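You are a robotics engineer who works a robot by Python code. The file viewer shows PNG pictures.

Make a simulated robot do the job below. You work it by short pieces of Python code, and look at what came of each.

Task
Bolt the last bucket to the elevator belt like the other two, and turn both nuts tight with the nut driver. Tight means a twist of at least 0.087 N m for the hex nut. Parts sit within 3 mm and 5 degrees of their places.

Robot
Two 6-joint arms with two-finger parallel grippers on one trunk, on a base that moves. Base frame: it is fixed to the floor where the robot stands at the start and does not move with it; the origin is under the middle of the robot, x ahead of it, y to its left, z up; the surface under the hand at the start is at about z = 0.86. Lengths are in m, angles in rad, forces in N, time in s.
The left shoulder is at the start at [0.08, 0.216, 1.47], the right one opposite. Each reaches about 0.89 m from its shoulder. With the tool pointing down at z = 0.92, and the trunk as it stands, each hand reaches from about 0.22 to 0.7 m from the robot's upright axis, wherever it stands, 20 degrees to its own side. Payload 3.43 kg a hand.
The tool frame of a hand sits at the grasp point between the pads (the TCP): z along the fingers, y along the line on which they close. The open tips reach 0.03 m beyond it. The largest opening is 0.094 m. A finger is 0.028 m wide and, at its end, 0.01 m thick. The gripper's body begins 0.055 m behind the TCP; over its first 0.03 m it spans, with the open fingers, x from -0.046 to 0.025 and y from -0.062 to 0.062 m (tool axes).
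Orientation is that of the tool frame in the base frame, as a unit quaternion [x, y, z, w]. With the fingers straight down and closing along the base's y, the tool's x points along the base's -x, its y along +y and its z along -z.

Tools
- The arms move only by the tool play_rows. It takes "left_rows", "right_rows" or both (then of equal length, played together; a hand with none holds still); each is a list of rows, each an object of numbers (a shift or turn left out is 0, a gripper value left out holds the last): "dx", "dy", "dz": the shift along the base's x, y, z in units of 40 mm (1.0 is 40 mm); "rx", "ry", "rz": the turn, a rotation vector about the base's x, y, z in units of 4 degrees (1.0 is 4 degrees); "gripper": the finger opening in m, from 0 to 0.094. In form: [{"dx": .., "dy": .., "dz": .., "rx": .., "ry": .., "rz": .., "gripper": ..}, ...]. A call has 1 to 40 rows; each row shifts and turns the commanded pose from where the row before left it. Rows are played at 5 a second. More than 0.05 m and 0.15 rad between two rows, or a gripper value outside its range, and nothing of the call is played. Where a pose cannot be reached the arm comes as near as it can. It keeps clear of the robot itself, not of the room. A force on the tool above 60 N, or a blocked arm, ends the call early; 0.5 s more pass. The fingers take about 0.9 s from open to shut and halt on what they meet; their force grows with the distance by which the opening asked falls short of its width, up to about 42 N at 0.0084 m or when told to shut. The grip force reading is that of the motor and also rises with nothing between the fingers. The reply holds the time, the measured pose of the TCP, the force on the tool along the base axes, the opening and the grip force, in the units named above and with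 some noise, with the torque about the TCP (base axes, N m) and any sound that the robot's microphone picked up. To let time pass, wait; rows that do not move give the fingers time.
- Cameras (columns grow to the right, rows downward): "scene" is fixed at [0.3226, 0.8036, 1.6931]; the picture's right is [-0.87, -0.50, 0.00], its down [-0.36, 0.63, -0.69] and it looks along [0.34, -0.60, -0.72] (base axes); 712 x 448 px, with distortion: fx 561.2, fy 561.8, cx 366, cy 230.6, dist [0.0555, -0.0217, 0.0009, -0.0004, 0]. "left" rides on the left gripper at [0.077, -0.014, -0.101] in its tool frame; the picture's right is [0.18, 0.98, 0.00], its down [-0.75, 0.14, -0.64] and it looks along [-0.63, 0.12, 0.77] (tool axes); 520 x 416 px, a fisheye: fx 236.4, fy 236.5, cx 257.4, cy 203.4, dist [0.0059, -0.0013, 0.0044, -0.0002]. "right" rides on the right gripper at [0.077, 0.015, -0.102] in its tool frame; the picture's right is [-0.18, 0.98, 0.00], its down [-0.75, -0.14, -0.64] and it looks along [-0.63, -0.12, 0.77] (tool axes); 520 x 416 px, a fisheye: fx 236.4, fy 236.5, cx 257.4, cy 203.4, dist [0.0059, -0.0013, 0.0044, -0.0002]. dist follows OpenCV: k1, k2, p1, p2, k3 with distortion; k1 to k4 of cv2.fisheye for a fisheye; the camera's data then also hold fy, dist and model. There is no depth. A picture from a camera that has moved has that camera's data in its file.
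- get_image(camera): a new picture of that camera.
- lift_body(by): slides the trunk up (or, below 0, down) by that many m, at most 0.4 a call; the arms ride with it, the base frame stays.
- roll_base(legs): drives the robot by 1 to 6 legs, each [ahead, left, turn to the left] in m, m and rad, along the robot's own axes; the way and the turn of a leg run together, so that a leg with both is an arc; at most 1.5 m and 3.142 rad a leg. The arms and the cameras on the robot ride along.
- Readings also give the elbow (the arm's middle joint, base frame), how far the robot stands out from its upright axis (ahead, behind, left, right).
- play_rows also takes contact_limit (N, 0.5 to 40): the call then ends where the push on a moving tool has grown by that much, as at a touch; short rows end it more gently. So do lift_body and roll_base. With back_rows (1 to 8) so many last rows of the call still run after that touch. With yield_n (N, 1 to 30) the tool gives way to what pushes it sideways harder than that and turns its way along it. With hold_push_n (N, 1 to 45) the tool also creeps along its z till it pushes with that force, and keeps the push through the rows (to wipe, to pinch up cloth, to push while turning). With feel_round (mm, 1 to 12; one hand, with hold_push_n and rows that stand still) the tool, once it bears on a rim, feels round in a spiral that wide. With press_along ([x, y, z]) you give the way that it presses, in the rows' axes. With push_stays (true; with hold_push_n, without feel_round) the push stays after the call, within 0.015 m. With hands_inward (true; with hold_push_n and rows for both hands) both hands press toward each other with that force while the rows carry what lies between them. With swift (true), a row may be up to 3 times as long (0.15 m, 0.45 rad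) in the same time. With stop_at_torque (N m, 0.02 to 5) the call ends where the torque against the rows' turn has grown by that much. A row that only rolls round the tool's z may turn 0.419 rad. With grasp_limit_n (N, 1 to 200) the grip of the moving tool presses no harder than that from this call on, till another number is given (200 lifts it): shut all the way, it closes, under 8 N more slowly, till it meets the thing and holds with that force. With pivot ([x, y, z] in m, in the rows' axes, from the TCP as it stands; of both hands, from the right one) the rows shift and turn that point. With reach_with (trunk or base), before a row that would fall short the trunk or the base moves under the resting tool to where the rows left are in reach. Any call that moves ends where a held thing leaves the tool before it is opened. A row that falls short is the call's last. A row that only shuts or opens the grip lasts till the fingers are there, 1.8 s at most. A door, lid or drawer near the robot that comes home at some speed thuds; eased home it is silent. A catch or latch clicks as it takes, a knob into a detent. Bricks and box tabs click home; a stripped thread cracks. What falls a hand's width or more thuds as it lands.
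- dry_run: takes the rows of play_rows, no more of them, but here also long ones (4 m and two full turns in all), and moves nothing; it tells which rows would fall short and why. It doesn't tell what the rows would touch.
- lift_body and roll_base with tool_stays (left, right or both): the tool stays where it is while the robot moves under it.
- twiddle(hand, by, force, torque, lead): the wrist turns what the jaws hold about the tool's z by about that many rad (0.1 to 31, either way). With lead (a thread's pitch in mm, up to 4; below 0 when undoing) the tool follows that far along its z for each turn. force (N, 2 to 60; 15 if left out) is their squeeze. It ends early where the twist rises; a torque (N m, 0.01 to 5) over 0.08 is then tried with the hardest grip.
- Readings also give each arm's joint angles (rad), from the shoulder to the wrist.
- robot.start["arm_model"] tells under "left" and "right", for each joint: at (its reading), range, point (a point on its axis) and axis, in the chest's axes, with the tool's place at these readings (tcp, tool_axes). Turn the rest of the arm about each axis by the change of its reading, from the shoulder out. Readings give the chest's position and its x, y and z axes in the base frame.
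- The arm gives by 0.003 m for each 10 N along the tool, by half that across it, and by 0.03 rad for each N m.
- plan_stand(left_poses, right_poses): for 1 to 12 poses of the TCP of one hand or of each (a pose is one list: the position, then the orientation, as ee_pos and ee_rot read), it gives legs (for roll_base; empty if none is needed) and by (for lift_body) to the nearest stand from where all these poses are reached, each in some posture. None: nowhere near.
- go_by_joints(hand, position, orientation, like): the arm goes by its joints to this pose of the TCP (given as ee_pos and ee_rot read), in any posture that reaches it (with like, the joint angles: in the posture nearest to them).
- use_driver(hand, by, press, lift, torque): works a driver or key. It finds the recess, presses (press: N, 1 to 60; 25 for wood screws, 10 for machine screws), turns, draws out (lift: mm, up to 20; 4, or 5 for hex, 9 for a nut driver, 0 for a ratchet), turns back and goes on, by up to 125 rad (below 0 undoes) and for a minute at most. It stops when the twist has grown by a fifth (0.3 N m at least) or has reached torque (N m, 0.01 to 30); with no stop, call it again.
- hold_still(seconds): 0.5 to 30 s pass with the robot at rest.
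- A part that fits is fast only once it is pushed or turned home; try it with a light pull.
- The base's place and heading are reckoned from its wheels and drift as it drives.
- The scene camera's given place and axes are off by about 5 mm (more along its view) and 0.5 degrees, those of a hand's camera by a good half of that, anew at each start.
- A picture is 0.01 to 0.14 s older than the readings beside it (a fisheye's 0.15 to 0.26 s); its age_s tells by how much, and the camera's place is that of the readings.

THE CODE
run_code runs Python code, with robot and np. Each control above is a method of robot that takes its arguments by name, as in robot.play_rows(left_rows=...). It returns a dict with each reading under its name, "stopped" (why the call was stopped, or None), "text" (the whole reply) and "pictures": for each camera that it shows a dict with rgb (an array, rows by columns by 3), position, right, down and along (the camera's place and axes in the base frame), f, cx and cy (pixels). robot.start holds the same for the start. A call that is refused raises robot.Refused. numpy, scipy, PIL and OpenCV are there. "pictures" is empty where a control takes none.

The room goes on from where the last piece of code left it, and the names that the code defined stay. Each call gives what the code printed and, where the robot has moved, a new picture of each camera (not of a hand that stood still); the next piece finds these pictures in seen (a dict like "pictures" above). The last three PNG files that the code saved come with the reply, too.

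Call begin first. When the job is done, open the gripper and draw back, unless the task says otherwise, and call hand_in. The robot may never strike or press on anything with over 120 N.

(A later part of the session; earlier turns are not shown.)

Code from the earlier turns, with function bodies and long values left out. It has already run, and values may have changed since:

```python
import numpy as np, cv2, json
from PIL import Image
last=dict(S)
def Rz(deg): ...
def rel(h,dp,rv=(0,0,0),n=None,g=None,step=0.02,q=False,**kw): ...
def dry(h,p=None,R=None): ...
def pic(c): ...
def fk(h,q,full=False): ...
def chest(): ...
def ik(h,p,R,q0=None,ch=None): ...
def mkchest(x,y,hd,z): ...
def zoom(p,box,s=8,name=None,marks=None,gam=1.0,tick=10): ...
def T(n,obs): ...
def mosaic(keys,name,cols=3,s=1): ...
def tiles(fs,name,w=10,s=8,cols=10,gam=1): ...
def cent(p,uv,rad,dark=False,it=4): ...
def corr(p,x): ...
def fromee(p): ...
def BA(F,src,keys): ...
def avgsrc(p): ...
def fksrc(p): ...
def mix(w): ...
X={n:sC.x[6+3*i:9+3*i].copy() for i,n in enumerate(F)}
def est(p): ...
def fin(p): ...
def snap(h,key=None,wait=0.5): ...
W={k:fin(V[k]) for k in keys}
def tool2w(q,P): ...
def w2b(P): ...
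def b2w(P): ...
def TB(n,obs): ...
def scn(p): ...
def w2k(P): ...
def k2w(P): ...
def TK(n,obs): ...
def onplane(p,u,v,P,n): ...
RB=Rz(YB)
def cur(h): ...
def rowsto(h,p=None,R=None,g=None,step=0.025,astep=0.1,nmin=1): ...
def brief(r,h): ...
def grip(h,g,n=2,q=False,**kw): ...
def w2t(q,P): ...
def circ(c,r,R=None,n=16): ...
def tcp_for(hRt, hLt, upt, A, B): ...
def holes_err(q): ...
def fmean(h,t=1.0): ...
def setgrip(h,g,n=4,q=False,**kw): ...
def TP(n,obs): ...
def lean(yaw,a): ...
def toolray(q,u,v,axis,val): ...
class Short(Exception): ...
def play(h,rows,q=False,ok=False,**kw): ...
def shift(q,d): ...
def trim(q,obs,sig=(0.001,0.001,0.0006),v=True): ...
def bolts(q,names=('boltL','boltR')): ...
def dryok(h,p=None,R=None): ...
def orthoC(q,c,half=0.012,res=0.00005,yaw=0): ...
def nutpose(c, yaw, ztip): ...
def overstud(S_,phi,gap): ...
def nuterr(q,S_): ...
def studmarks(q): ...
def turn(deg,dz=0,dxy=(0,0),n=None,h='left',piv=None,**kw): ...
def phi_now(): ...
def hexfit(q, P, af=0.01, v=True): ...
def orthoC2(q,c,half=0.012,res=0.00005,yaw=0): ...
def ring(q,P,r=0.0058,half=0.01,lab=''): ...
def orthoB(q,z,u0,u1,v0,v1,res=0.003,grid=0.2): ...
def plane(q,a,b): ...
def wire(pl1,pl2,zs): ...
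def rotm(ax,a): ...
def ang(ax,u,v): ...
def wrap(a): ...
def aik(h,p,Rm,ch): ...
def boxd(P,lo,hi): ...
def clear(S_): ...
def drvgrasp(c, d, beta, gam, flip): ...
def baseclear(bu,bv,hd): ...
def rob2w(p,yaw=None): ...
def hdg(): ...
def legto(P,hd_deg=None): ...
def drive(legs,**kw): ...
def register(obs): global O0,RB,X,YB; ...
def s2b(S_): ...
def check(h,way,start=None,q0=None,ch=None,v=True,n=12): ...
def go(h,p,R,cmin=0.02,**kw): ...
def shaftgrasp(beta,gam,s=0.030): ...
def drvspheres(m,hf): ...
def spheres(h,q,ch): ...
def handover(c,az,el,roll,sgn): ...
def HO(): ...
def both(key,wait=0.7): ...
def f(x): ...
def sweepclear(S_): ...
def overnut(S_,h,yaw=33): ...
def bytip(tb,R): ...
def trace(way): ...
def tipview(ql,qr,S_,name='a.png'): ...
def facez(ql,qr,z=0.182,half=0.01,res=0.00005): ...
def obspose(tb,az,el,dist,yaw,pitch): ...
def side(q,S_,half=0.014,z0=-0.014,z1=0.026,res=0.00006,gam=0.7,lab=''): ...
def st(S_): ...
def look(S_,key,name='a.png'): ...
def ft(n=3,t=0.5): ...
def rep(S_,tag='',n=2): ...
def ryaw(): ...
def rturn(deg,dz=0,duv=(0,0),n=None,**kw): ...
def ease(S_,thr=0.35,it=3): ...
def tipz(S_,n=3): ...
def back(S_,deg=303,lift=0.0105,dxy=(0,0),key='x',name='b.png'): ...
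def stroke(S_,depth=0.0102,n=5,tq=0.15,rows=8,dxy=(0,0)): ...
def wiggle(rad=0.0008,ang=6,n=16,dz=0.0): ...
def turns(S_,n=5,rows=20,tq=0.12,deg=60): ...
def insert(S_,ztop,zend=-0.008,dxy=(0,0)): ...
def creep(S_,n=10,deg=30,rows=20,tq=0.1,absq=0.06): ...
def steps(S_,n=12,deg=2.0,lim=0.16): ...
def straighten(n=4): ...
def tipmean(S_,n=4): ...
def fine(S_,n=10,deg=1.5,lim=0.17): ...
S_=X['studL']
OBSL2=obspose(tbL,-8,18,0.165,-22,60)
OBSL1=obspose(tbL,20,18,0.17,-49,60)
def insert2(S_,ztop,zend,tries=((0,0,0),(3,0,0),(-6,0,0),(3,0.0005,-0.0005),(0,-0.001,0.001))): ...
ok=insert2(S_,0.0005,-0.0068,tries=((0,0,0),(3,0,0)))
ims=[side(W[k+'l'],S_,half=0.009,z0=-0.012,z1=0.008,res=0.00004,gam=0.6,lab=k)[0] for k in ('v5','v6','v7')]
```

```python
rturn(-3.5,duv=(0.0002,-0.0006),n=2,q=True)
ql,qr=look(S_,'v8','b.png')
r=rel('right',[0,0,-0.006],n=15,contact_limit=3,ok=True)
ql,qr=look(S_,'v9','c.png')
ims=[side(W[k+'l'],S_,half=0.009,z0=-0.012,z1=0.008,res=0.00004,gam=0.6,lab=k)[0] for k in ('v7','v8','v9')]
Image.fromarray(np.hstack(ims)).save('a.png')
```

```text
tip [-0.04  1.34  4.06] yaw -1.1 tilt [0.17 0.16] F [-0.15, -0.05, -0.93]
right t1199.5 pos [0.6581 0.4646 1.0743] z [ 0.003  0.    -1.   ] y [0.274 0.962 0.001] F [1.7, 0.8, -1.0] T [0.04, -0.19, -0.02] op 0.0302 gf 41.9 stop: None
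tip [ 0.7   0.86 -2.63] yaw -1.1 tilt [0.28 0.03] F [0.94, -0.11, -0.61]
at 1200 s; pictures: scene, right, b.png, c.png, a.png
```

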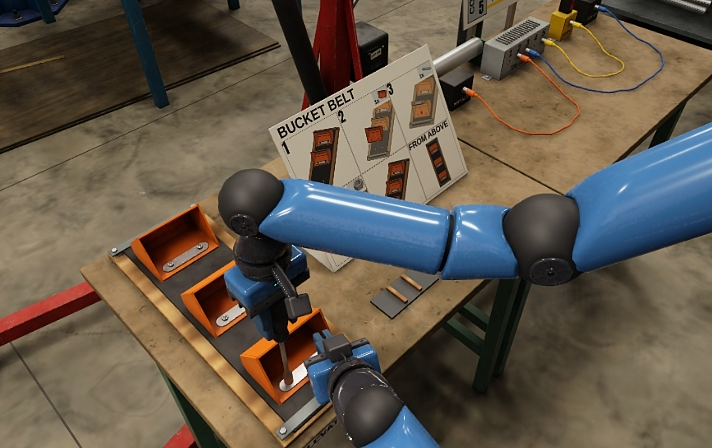

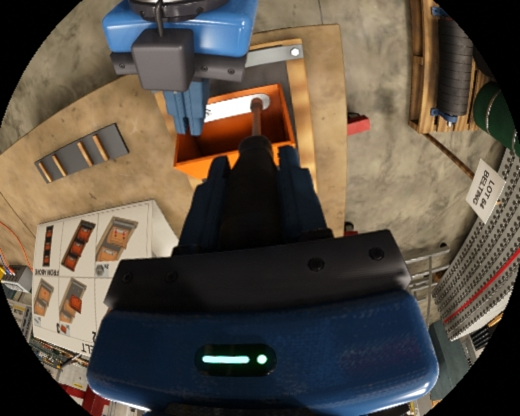

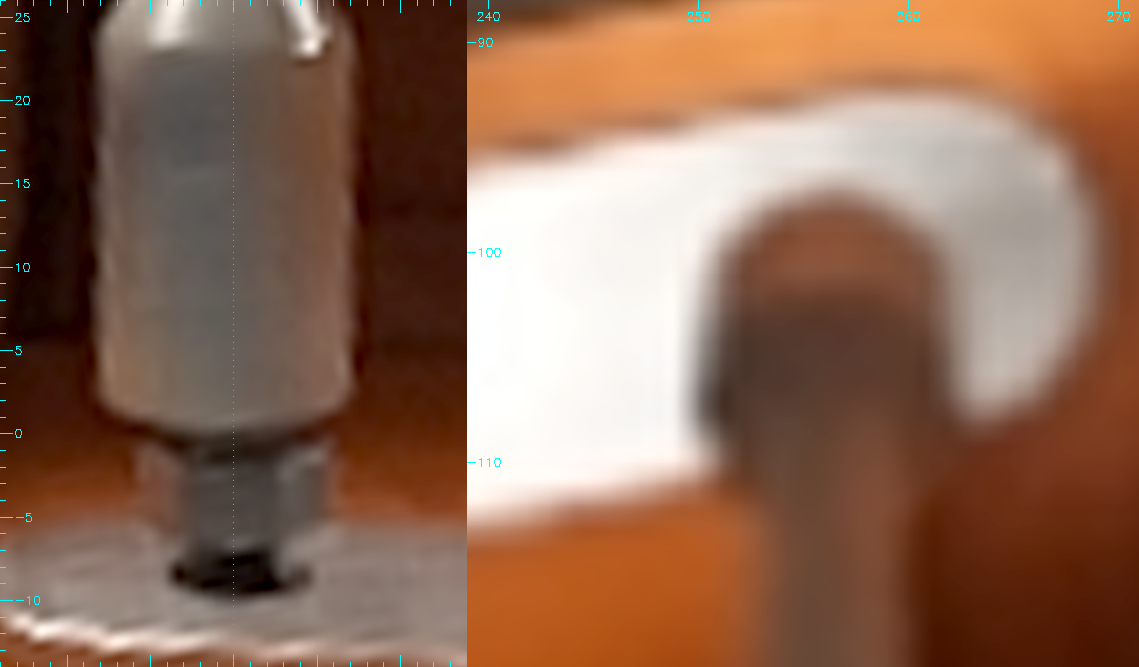

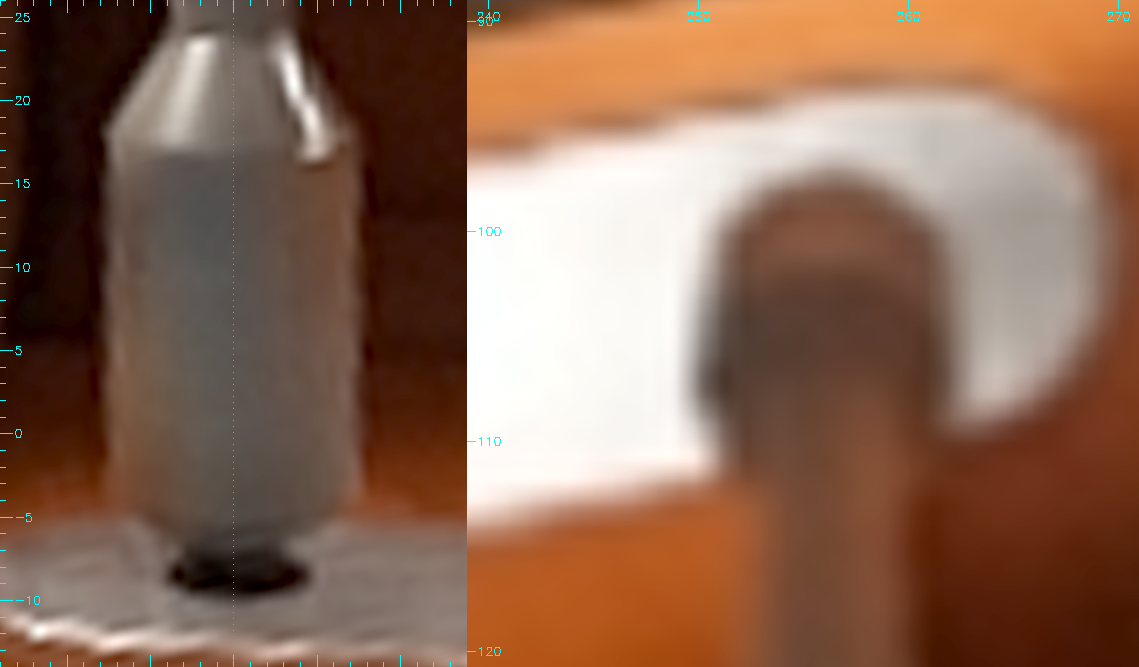

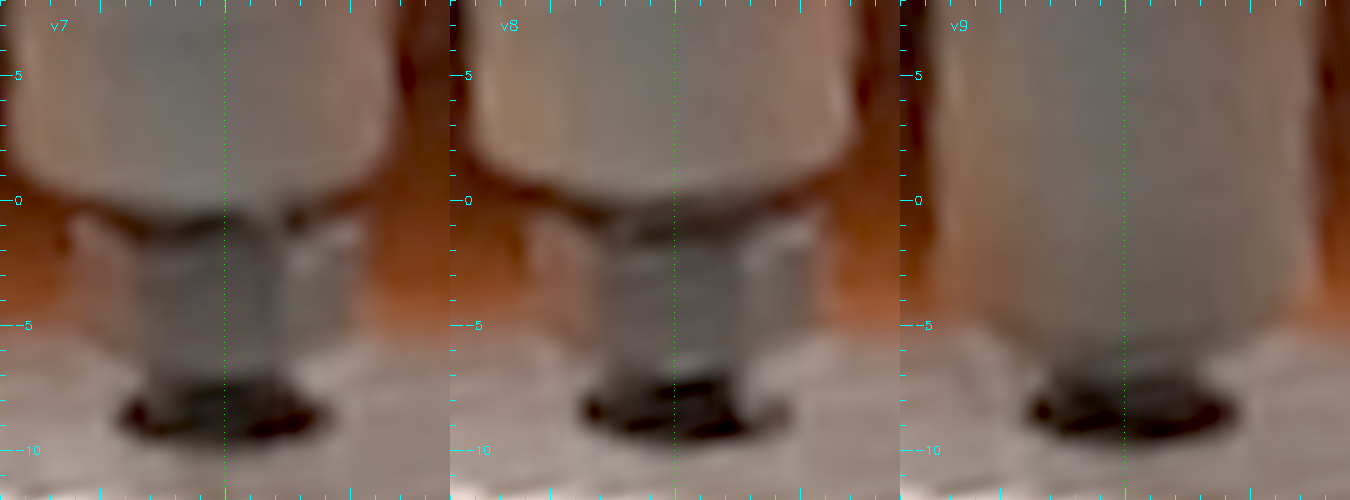

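```python
rel('right',[0.0009,0,0],n=1,q=True)
r=rel('right',[0,0,-0.004],n=6,contact_limit=4,ok=True,q=True)
rep(S_,'in',3)
print(turns(S_,n=2,rows=8,tq=0.15))
```

```text
in tip [ 1.07  0.6  -7.32] yaw -1.0 tilt [-0.21 -0.17] F [-0.55 -0.18 -0.98] T [-0.02   0.083  0.003] q7 0.66
turn tip [ 0.61  0.11 -7.57] yaw -61.1 tilt [-0.15  0.07] F [-1.03 -0.51 -1.04] T [-0.06   0.145 -0.025] q7 1.71
turn tip [ 0.42 -0.2  -7.71] yaw -121.4 tilt [-0.36  0.05] F [-0.88  0.46 -1.98] T [0.065 0.21  0.   ] q7 2.76
free
at 1210 s; pictures: scene, right
```

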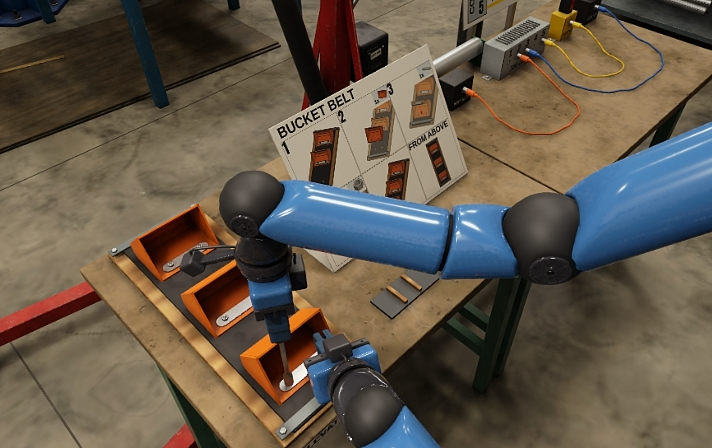

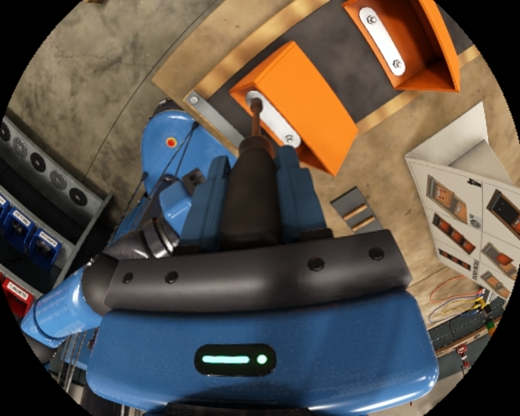

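```python
rel('right',[-0.0006,0,0],n=1,q=True)
ql,qr=back(S_,deg=303,lift=0.0105,key='v10',name='a.png')
print(tipmean(S_)*1000)
```

```text
tip [1.18 0.13 4.12] yaw -178.5 tilt [-0.18 -0.07] F [0.04, 0.14, -0.74]
[1.2067 0.1032 4.1523]
at 1224 s; pictures: scene, right, a.png
```

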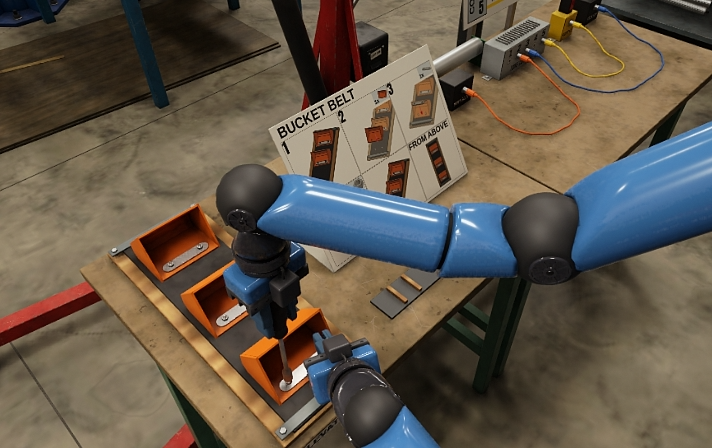

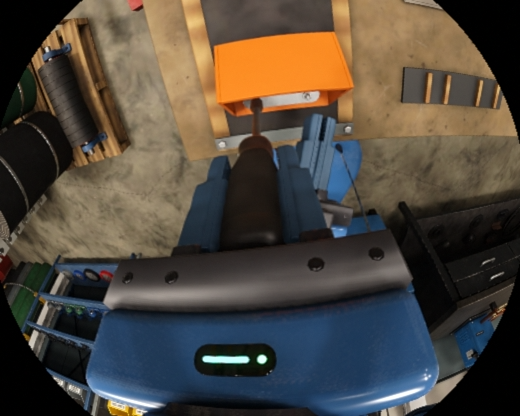

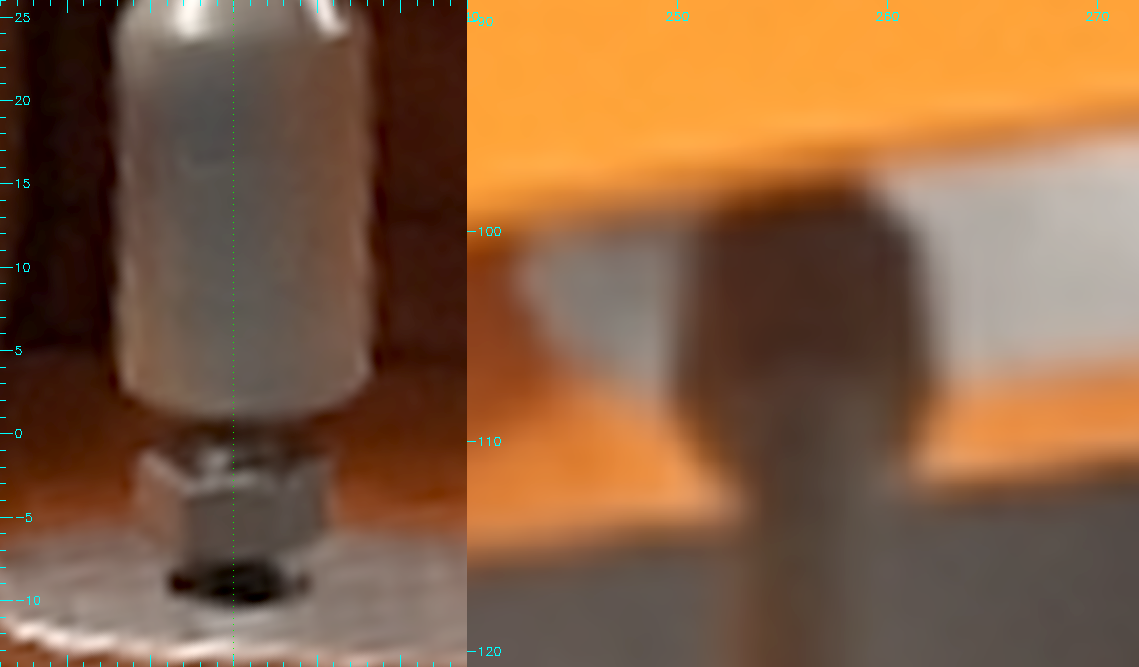

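```python
def seat(S_,ztop,zend,dxy=(0,0)):
    rel('right',RB.apply([dxy[0],dxy[1],0]),n=1,q=True)
    z=tipz(S_,2)
    r=rel('right',[0,0,zend-z],n=20,contact_limit=3,ok=True,q=True)
    z=tipz(S_,2)
    if z<zend+0.002: rep(S_,'in');return True
    print('stopped at',z*1000)
    rel('right',[0,0,0.002],n=2,q=True)
    return insert2(S_,ztop,zend,tries=((0,0,0),(0,0.0006,0),(0,-0.0012,0)))
ok=seat(S_,-0.0003,-0.0072,dxy=(0,0.0005));print(ok)
if ok: print(turns(S_,n=5,rows=8,tq=0.15));ql,qr=back(S_,deg=302,lift=0.0100,key='v11',name='a.png')
else: look(S_,'v11')
```

```text
in tip [ 0.3   0.94 -7.08] yaw -178.0 tilt [-0.02  0.22] F [-0.32  0.04 -1.09] T [ 0.025  0.09  -0.015] q7 -2.53
True
turn tip [ 0.19  0.85 -6.72] yaw 122.0 tilt [-0.2   0.13] F [-0.34 -0.08 -1.25] T [0.01  0.04  0.005] q7 -1.48
turn tip [ 0.35  1.03 -6.64] yaw 62.1 tilt [-0.32  0.  ] F [-0.12 -0.03 -1.63] T [-0.005  0.03  -0.025] q7 -0.44
turn tip [ 0.29  0.71 -6.27] yaw 1.7 tilt [-0.21  0.08] F [-0.36  0.18 -1.44] T [-0.045  0.035  0.015] q7 0.61
turn tip [ 1.   0.1 -7.5] yaw -58.2 tilt [0.05 0.04] F [-0.26 -0.22 -1.44] T [-0.09   0.015 -0.01 ] q7 1.66
turn tip [ 0.58  0.95 -6.14] yaw -118.4 tilt [ 0.12 -0.09] F [-0.19 -0.72 -1.44] T [-0.11   0.085  0.01 ] q7 2.71
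free
tip [0.46 0.6  2.87] yaw -176.1 tilt [-0.06 -0.15] F [0.14, -0.23, -0.74]
at 1258 s; pictures: scene, a.png
```

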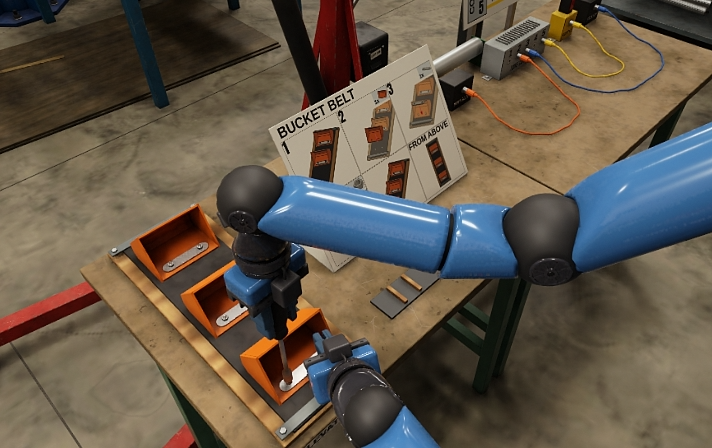

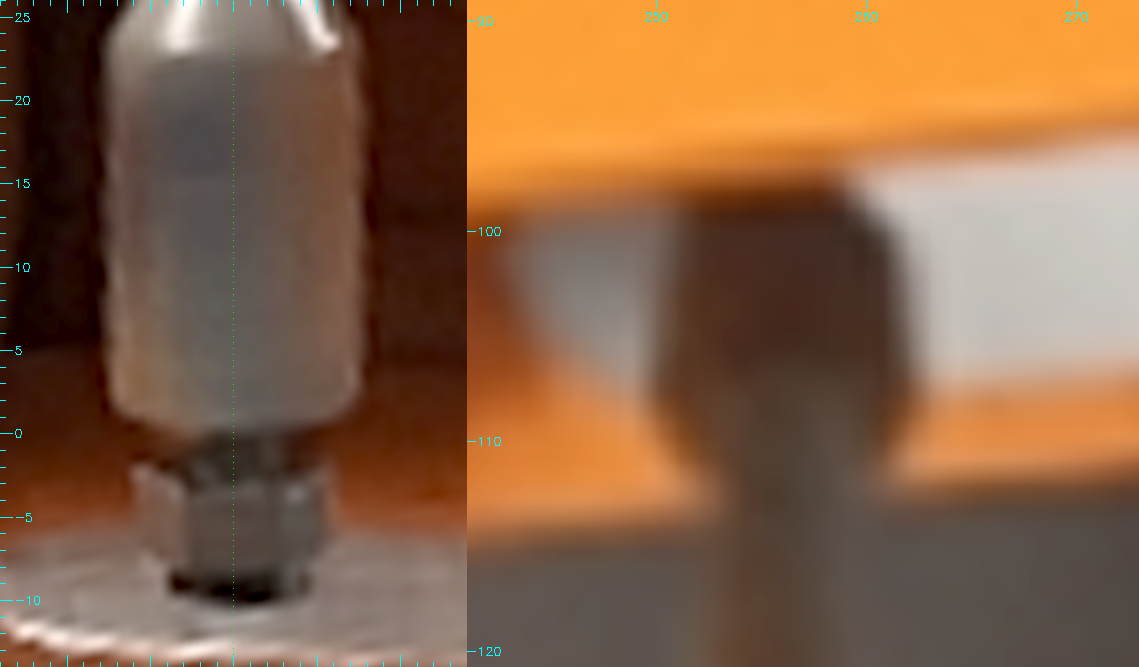

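```python
ok=seat(S_,-0.0011,-0.0074,dxy=(-0.0002,0));print(ok)
if ok: print(turns(S_,n=5,rows=8,tq=0.15));ql,qr=back(S_,deg=302,lift=0.0095,key='v12',name='a.png')
else: look(S_,'v12')
```

```text
in tip [ 0.06  0.65 -6.93] yaw -176.1 tilt [-0.2  -0.09] F [-0.58  0.38 -1.14] T [-0.01   0.105  0.   ] q7 -2.56
True
turn tip [-0.39  0.37 -6.95] yaw 124.0 tilt [-0.09  0.07] F [ 0.04 -0.2  -1.86] T [0.   0.03 0.  ] q7 -1.51
turn tip [ 0.61  0.78 -7.18] yaw 64.2 tilt [-0.12 -0.03] F [-1.01 -0.25 -1.6 ] T [-0.085  0.13   0.015] q7 -0.47
turn tip [ 0.64  0.27 -7.08] yaw 3.9 tilt [ 0.01 -0.35] F [-0.62 -0.75 -1.96] T [-0.185  0.095  0.015] q7 0.58
turn tip [ 0.85  0.76 -6.79] yaw -56.0 tilt [0.18 0.16] F [ 0.12 -0.84 -1.2 ] T [-0.115  0.    -0.015] q7 1.62
turn tip [ 0.05  0.92 -6.77] yaw -116.2 tilt [0.14 0.19] F [-0.51 -0.72 -1.04] T [-0.125  0.005  0.01 ] q7 2.68
free
tip [0.62 1.67 3.58] yaw -174.0 tilt [-0.02 -0.22] F [-0.2, -0.13, -1.39]
at 1292 s; pictures: scene, a.png
```

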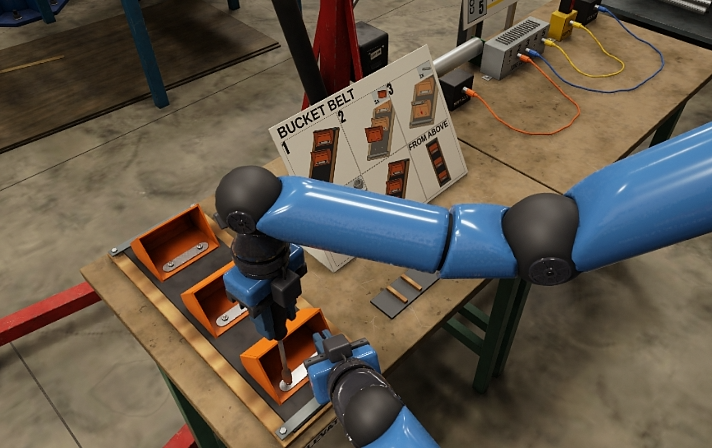

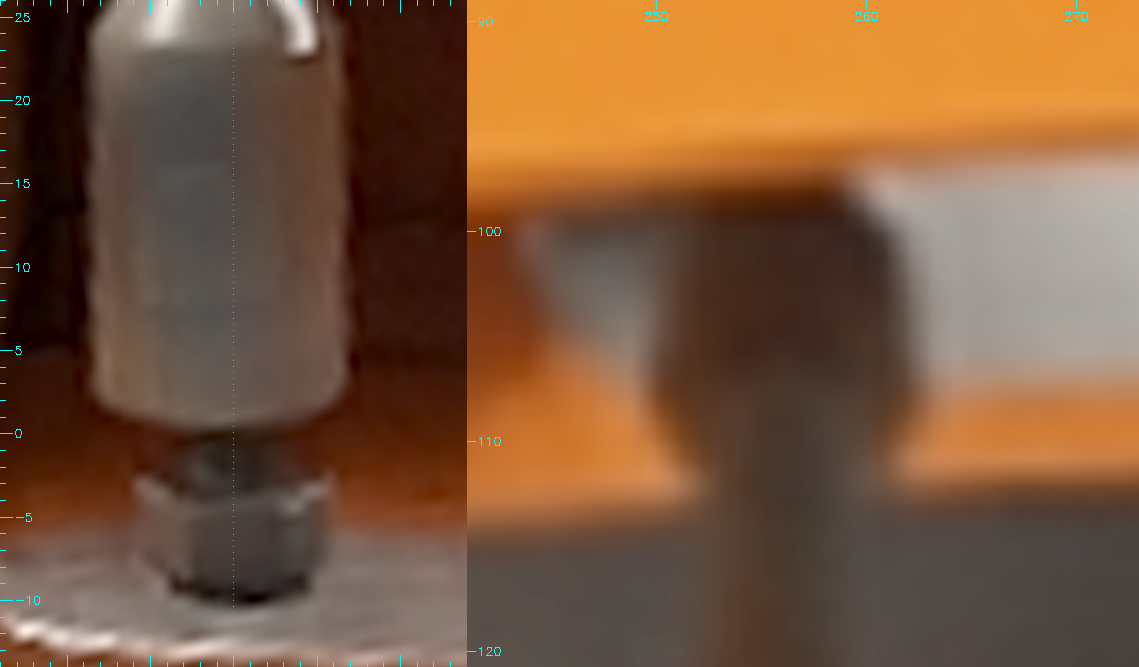

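```python
ok=seat(S_,-0.0019,-0.0075,dxy=(-0.0002,-0.0007));print(ok)
if ok:
    res=turns(S_,n=5,rows=16,tq=0.14);print(res)
    if res=='free': ql,qr=back(S_,deg=302,lift=0.009,key='v13',name='a.png')
else: look(S_,'v13')
```

```text
in tip [ 0.55  0.45 -7.3 ] yaw -174.1 tilt [-0.12 -0.22] F [ 0.12  0.02 -0.9 ] T [-0.005  0.025 -0.015] q7 -2.60
True
turn tip [ 0.34  0.55 -8.17] yaw 126.2 tilt [0.01 0.05] F [-0.11  0.01 -1.84] T [0.015 0.035 0.025] q7 -1.55
turn tip [-0.08 -0.14 -7.12] yaw 66.1 tilt [-0.17  0.11] F [-0.18  0.08 -0.79] T [ 0.01  0.05 -0.01] q7 -0.51
turn tip [ 0.53  0.65 -7.27] yaw 5.9 tilt [-0.06  0.04] F [ 0.24 -0.74 -1.3 ] T [-0.18  -0.06   0.025] q7 0.54
turn tip [ 0.69  0.52 -7.45] yaw -53.7 tilt [-0.22  0.23] F [-0.17 -0.34 -1.72] T [-0.015  0.06   0.005] q7 1.58
turn tip [ 0.98  1.39 -7.76] yaw -113.7 tilt [0.19 0.24] F [-0.18 -0.03 -0.44] T [-0.035  0.075 -0.005] q7 2.63
free
tip [ 1.66 -0.43  2.1 ] yaw -171.8 tilt [-0.16  0.01] F [0.21, -0.01, -1.19]
at 1334 s; pictures: scene, a.png
```

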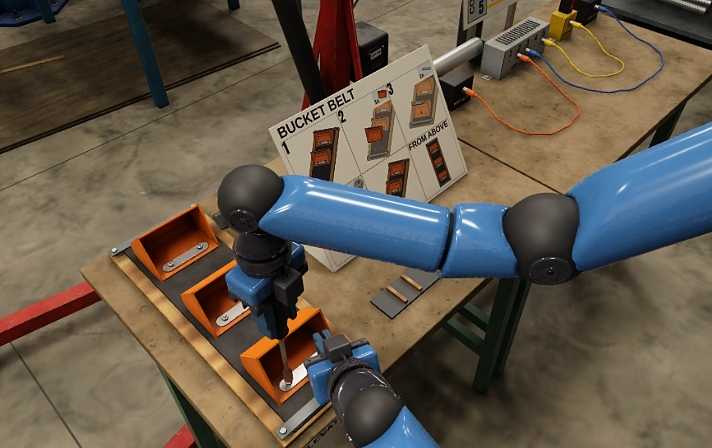

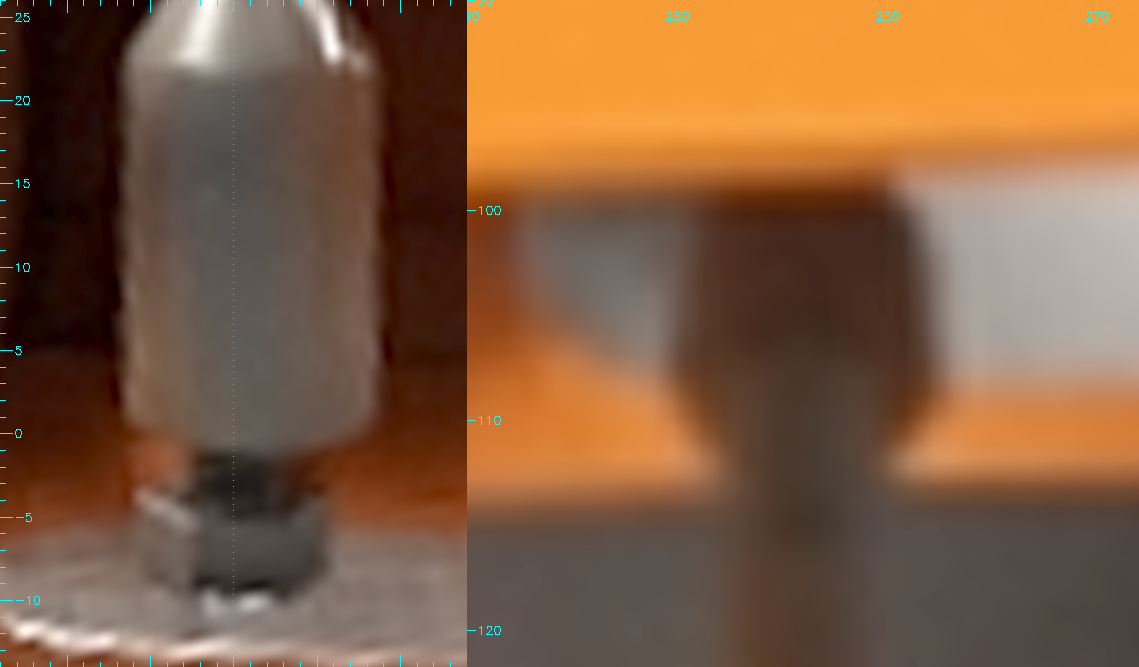

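```python
ok=seat(S_,-0.0027,-0.0076,dxy=(-0.0005,0.0009));print(ok)
if ok: print(creep(S_,n=10,deg=30,rows=20,tq=0.15,absq=0.11))
look(S_,'v14');
```

```text
right t1339.5 pos [0.6568 0.4669 1.0745] z [-0.005 -0.001 -1.   ] y [-0.116 -0.993  0.001] F [0.4, -0.2, -1.5] T [0.0, -0.02, -0.01] op 0.0301 gf 41.9 stop: stopped in row 14 (right hand): the force on the tool changed by as much as was asked; the commanded pose now lies on the row's line, as far along as the tool got
   >> stopped in row 14 (right hand): the force on the tool changed by as much as was asked; the commanded pose now lies on the row's line, as far along as the tool got
stopped at -1.52212366455301
  wig z -2.8 F [ 0.02  0.17 -0.86] tip [-0.34  1.59 -1.49] yaw -171.7 tilt [ 0.21 -0.02]
  wig z -3.6 F [-0.04 -0.05  0.65] tip [-0.89  1.25 -2.4 ] yaw -171.9 tilt [-0.08 -0.09]
  wig z -4.4 F [ 0.4  -0.56 -0.46] tip [-0.01  1.41 -3.05] yaw -171.9 tilt [-0.1  -0.05]
  wig z -5.2 F [ 0.1  -0.9  -1.15] tip [ 0.06  1.37 -3.96] yaw -171.5 tilt [-0.01 -0.14]
  wig z -6.0 F [-0.12 -0.42 -0.86] tip [ 0.62  1.87 -4.57] yaw -171.6 tilt [-0.21  0.02]
in tip [-0.09  1.69 -7.56] yaw -171.6 tilt [0.04 0.2 ] F [-0.27 -0.16 -0.86] T [-0.075 -0.025 -0.01 ] q7 -2.64
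True
turn tip [-0.09  1.12 -7.39] yaw 158.5 tilt [-0.  0.] F [ 0.19 -0.86 -1.6 ] T [-0.1   -0.03   0.007] q7 -2.12
turn tip [ 0.65  1.3  -7.55] yaw 128.4 tilt [ 0.11 -0.17] F [ 0.63 -0.52 -1.44] T [-0.133 -0.09   0.02 ] q7 -1.59
turn tip [ 1.04  0.25 -8.04] yaw 98.2 tilt [ 0.41 -0.25] F [ 1.05 -1.03 -1.23] T [-0.163 -0.22   0.027] q7 -1.06
turn tip [ 1.26 -0.04 -7.8 ] yaw 68.3 tilt [-0.15 -0.11] F [ 0.83 -0.85 -1.33] T [-0.157 -0.127  0.   ] q7 -0.55
turn tip [ 1.36  0.35 -7.71] yaw 38.3 tilt [-0.13 -0.15] F [ 0.6  -1.08 -1.49] T [-0.17  -0.137  0.01 ] q7 -0.02
turn tip [ 0.16  0.14 -7.28] yaw 8.3 tilt [ 0.01 -0.16] F [ 0.41 -1.28 -1.47] T [-0.223 -0.107  0.017] q7 0.50
turn tip [ 0.33  0.18 -7.1 ] yaw -21.7 tilt [-0.06 -0.3 ] F [ 0.4  -1.49 -1.44] T [-0.253 -0.087 -0.01 ] q7 1.03
turn tip [ 0.84  0.1  -7.29] yaw -51.5 tilt [ 0.09 -0.01] F [ 0.07 -0.71 -1.27] T [-0.103 -0.027  0.   ] q7 1.54
turn tip [-0.49  0.11 -7.6 ] yaw -81.5 tilt [0.23 0.09] F [ 0.73 -0.99 -1.65] T [-0.147 -0.127  0.01 ] q7 2.07
turn tip [-0.56  0.08 -7.79] yaw -111.7 tilt [-0.13 -0.1 ] F [ 0.24 -0.87 -1.59] T [-0.153 -0.053  0.003] q7 2.60
free
tip [-0.57  0.13 -7.75] yaw -111.7 tilt [-0.13 -0.1 ] F [0.58, -0.79, -1.08]
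at 1426 s; pictures: scene, right, a.png
```

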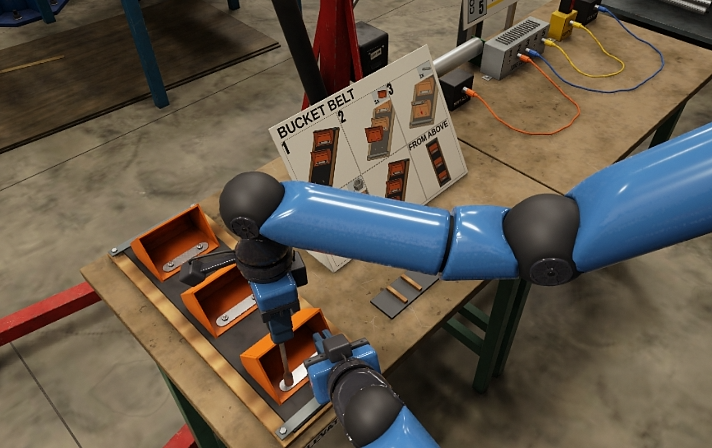

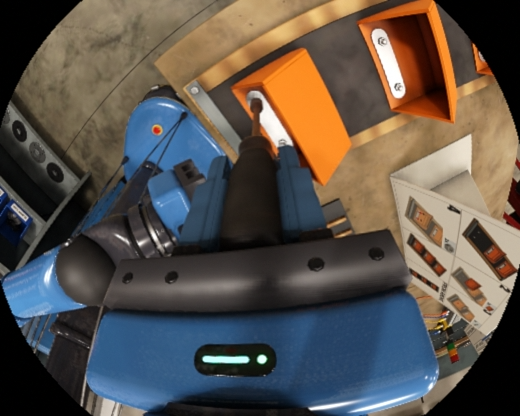

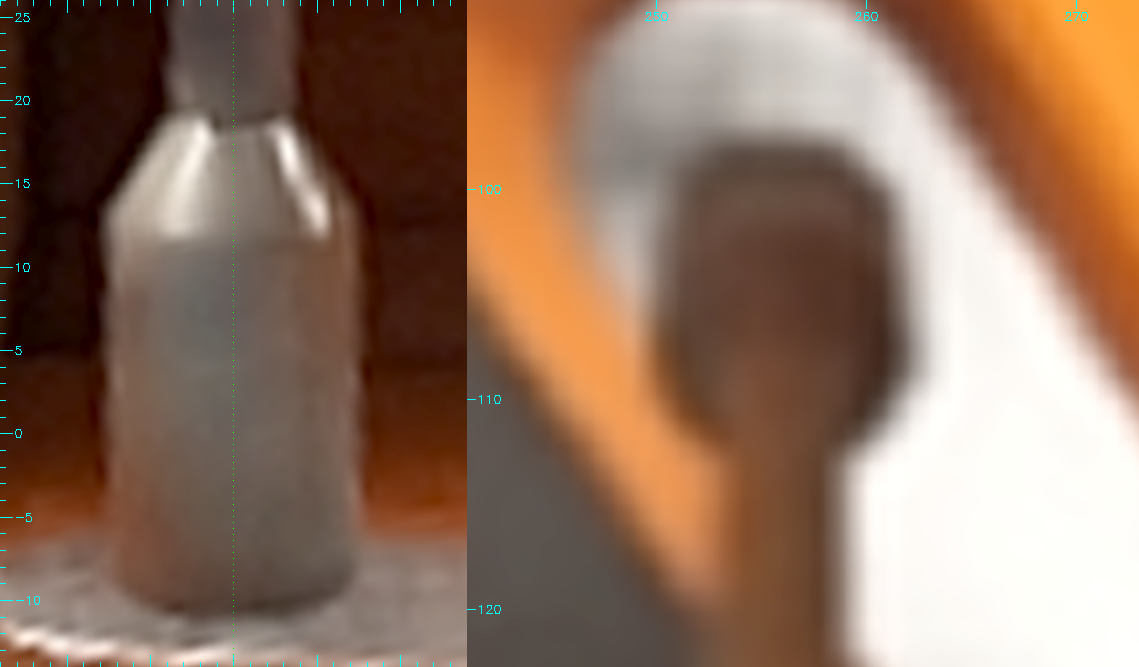

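```python
rel('right',[0.0003,-0.0004,0],n=1,q=True)
ql,qr=back(S_,deg=302,lift=0.0105,key='v15',name='b.png')
ims=[side(W[k+'l'],SS,half=0.009,z0=-0.014,z1=0.004,res=0.00004,gam=0.55,lab=k)[0] for k,SS in (('v13',S_),('v15',S_),('u23',X['studR']))]
Image.fromarray(np.hstack(ims)).save('a.png')
print(tipmean(S_)*1000)
```

```text
tip [0.53 1.73 2.15] yaw -169.5 tilt [-0.19 -0.01] F [0.1, 0.0, -0.99]
[0.5057 1.7289 2.1084]
at 1439 s; pictures: scene, right, b.png, a.png
```

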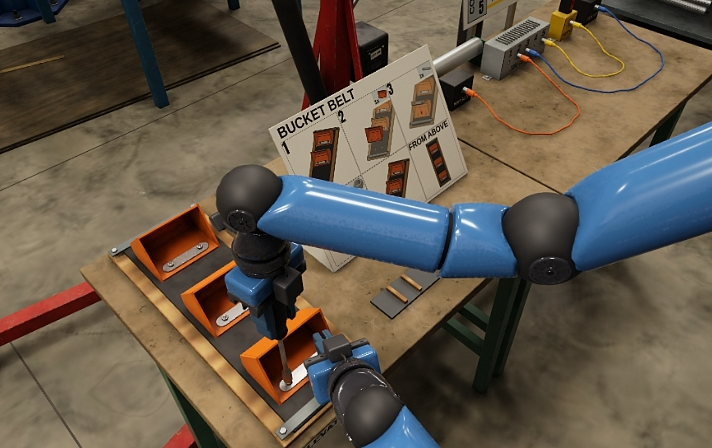

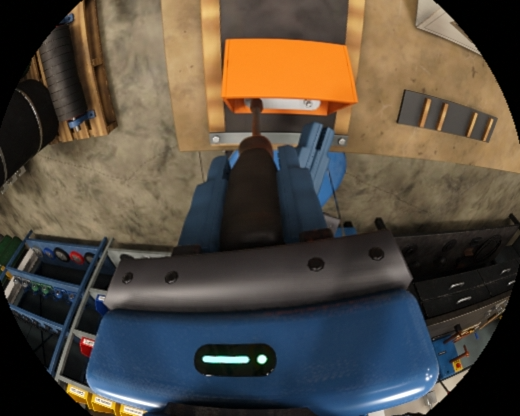

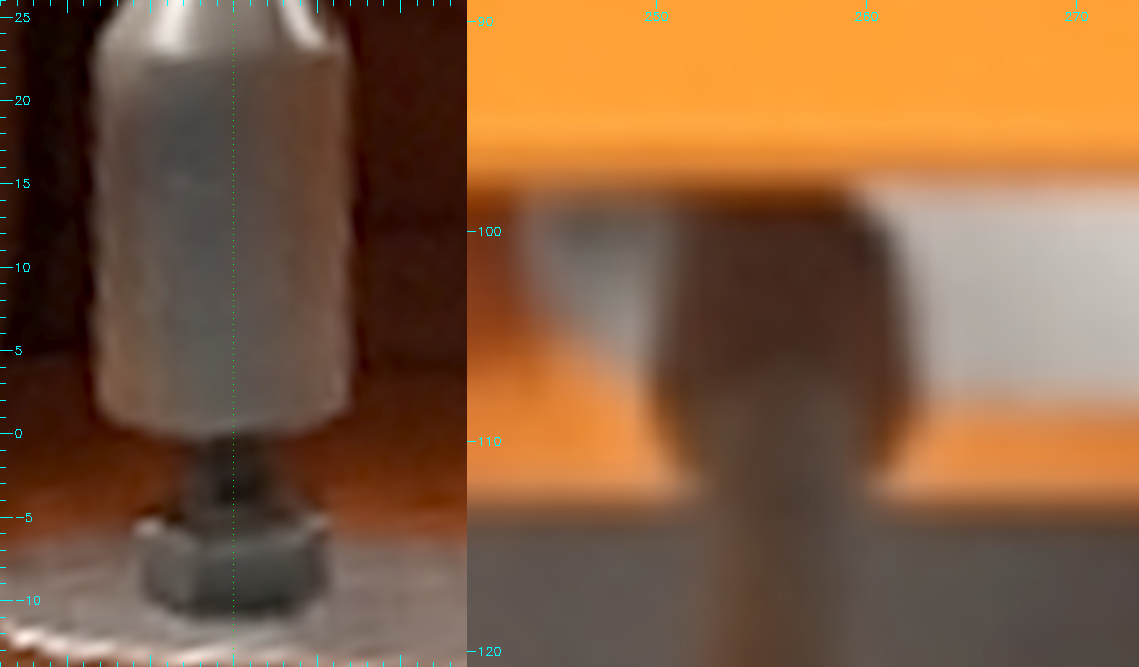

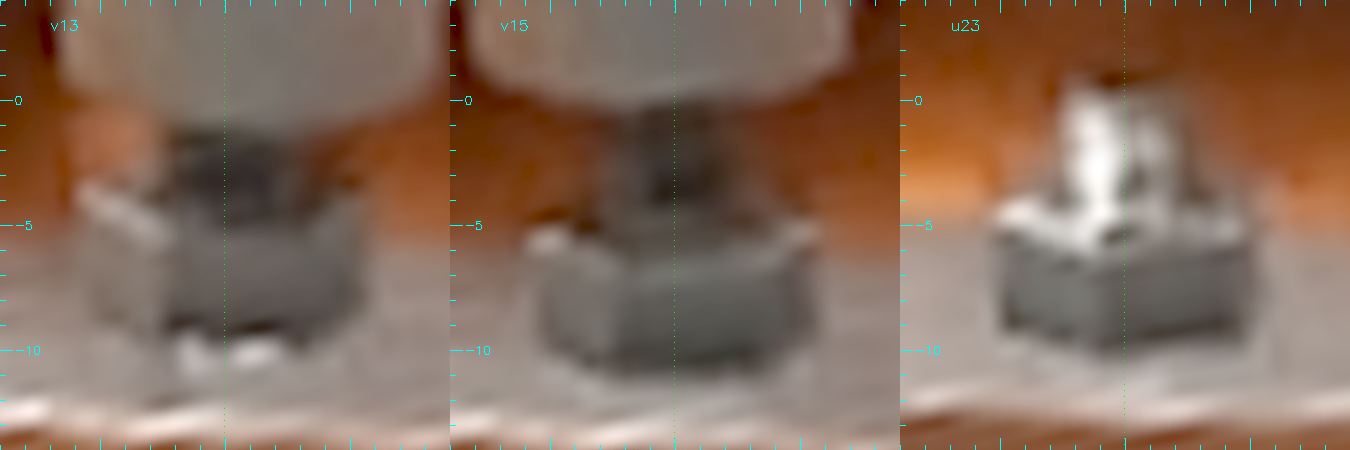

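```python
ok=seat(S_,-0.0032,-0.0077,dxy=(0.0001,-0.0007));print(ok)
if ok: print(creep(S_,n=20,deg=15,rows=15,tq=0.18,absq=0.10))
look(S_,'v16');
```

```text
in tip [ 0.25  0.14 -6.93] yaw -169.5 tilt [0.14 0.14] F [-0.66  0.6  -1.16] T [0.1   0.055 0.035] q7 -2.68
True
turn tip [ 0.73  0.44 -6.82] yaw 175.8 tilt [0.06 0.23] F [ 0.13  1.1  -1.75] T [ 0.203 -0.013  0.01 ] q7 -2.42
turn tip [ 0.29  0.32 -5.57] yaw 160.5 tilt [ 0.14 -0.02] F [ 0.38  0.4  -1.57] T [ 0.09  -0.07  -0.003] q7 -2.15
turn tip [ 0.7   0.33 -6.38] yaw 145.2 tilt [-0.1   0.18] F [-0.27  0.13 -1.57] T [0.02  0.033 0.01 ] q7 -1.89
turn tip [ 0.47  0.15 -6.34] yaw 130.2 tilt [-0.09  0.19] F [-0.11 -0.01 -1.36] T [0.01  0.037 0.013] q7 -1.62
turn tip [ 0.66 -0.12 -7.72] yaw 115.4 tilt [0.03 0.16] F [-0.29 -0.14  0.19] T [0.01  0.06  0.057] q7 -1.37
right t1481.2 pos [0.6578 0.4664 1.0687] z [-0.005  0.004 -1.   ] y [-0.999  0.044  0.005] F [0.0, 0.6, -2.1] T [0.09, -0.01, 0.08] op 0.0301 gf 41.9 stop: stopped in row 14 (right hand): the torque grew by the amount asked; the commanded pose is now the measured one
   >> stopped in row 14 (right hand): the torque grew by the amount asked; the commanded pose is now the measured one
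turn tip [ 0.43  0.39 -7.49] yaw 102.2 tilt [-0.24  0.11] F [ 0.08  0.35 -1.73] T [ 0.063 -0.003  0.057] q7 -1.14
torque
tip [ 0.43  0.39 -7.49] yaw 102.2 tilt [-0.24  0.11] F [0.03, 0.19, -1.4]
at 1484 s; pictures: scene, right, a.png
```

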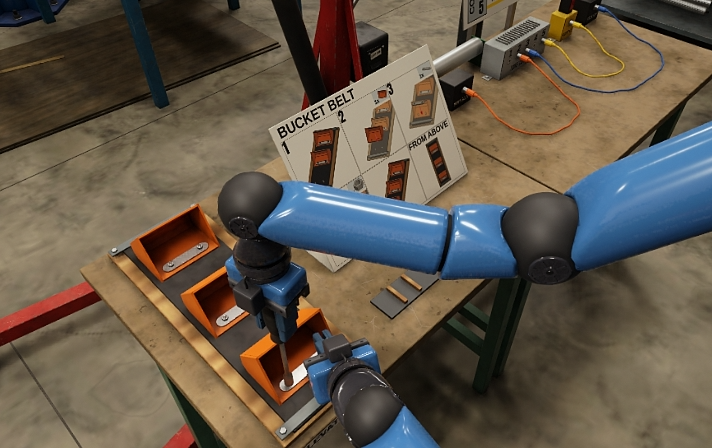

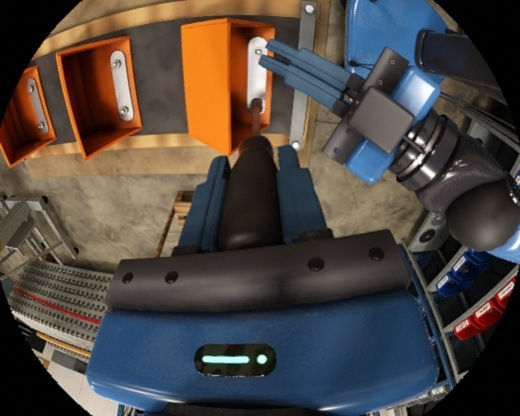

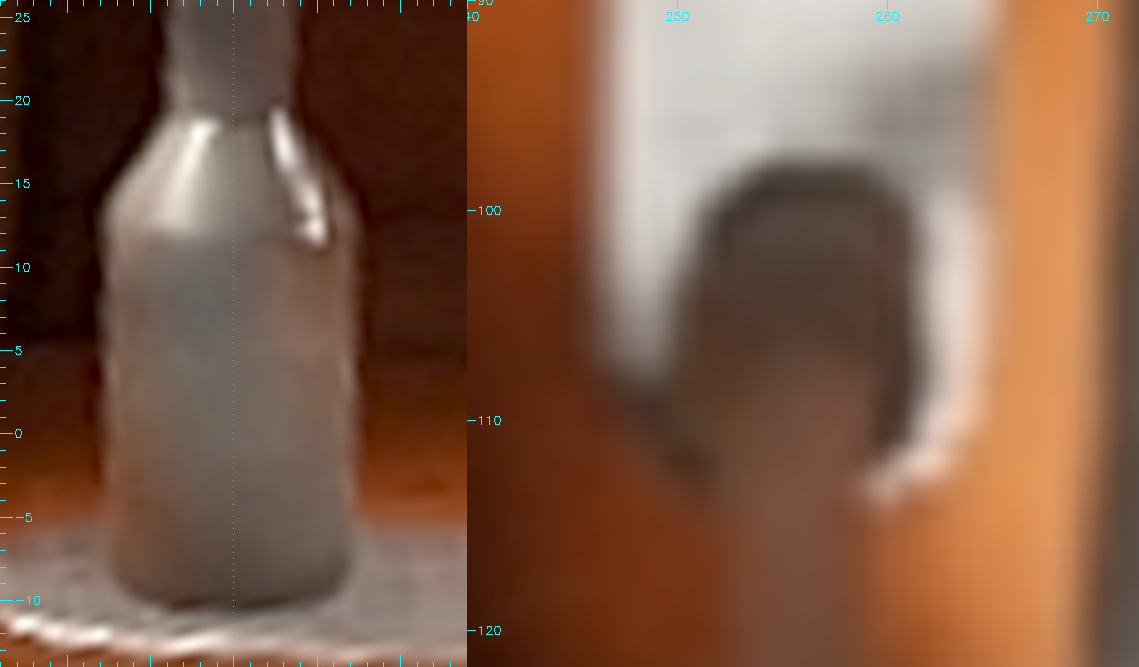

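```python
def fine(S_,n=10,deg=1.5,lim=0.17,k=3):
    out=[]
    for i in range(n):
        if last['right_joint angles'][6]+np.radians(deg)>2.93: break
        rturn(-deg,n=3,q=True)
        F,Tq=ft(k);out.append('%.1f:%.3f'%(ryaw(),Tq[2]))
        if Tq[2]>lim: break
    print(' '.join(out),st(S_),F.round(2));return Tq[2]
fine(S_,30,2.5,0.18);
```

```text
100.0:0.037 97.8:0.070 94.7:0.060 92.3:0.020 89.9:0.100 87.5:0.063 84.9:0.033 82.4:0.047 80.0:0.063 77.4:0.073 75.1:0.090 72.7:0.080 70.0:0.067 67.7:0.083 65.0:0.063 62.6:0.000 59.9:0.057 57.8:0.090 54.9:0.080 53.0:0.107 49.9:0.090 47.8:0.133 44.9:0.097 42.5:0.037 40.4:0.107 37.5:0.090 35.1:0.030 32.7:0.097 30.2:0.100 27.5:0.090 tip [ 0.21  0.59 -8.07] yaw 27.5 tilt [-0.15  0.41] [-0.93 -0.53 -1.92]
at 1561 s; pictures: scene, right
```

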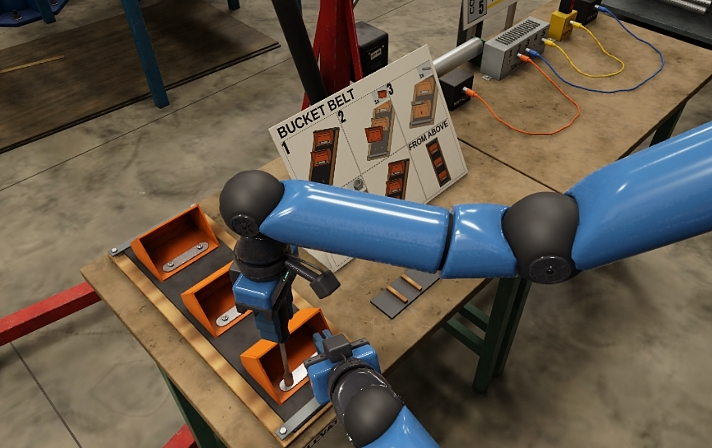

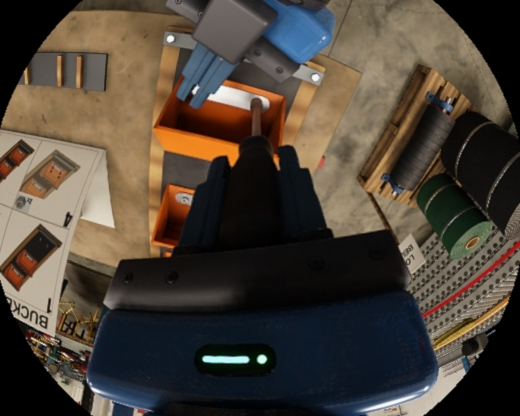

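```python
fine(S_,40,2.0,0.19);
```

```text
25.6:0.117 23.7:0.117 21.7:0.117 19.7:0.057 17.4:0.123 15.4:0.067 13.6:0.047 11.5:0.110 9.5:0.250 tip [ 0.71  0.99 -7.5 ] yaw 9.5 tilt [-0.19  0.2 ] [-1.08  0.01 -2.13]
at 1585 s; pictures: scene, right
```

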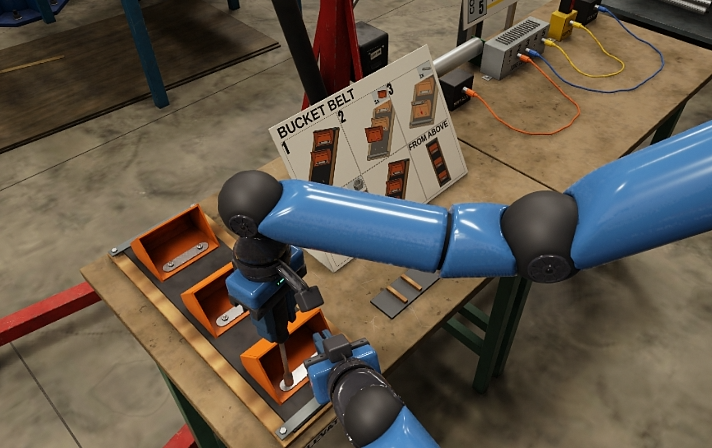

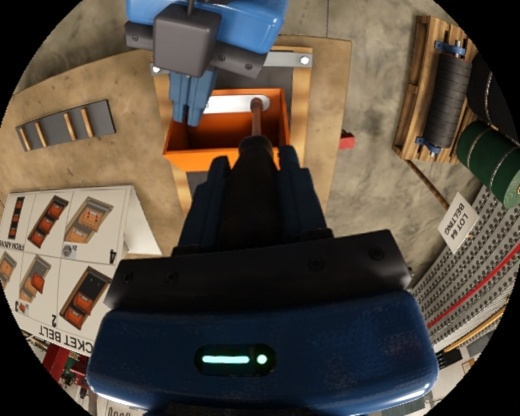

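```python
for i in range(2):
    F,Tq=ft(5);print(Tq.round(3),round(ryaw(),2))
rturn(-0.5,n=3,q=True)
for i in range(2):
    F,Tq=ft(5);print(Tq.round(3),round(ryaw(),2),F.round(2))
print([k for k in last.keys() if 'sound' in k or 'hear' in k or 'micro' in k])
```

```text
[-0.05   0.142  0.104] 9.41
[-0.056  0.15   0.088] 9.41
[-0.092  0.182  0.11 ] 9.1 [-0.94 -0.44 -2.25]
[-0.082  0.178  0.11 ] 9.1 [-0.95 -0.37 -2.  ]
[]
at 1596 s; pictures: scene
```

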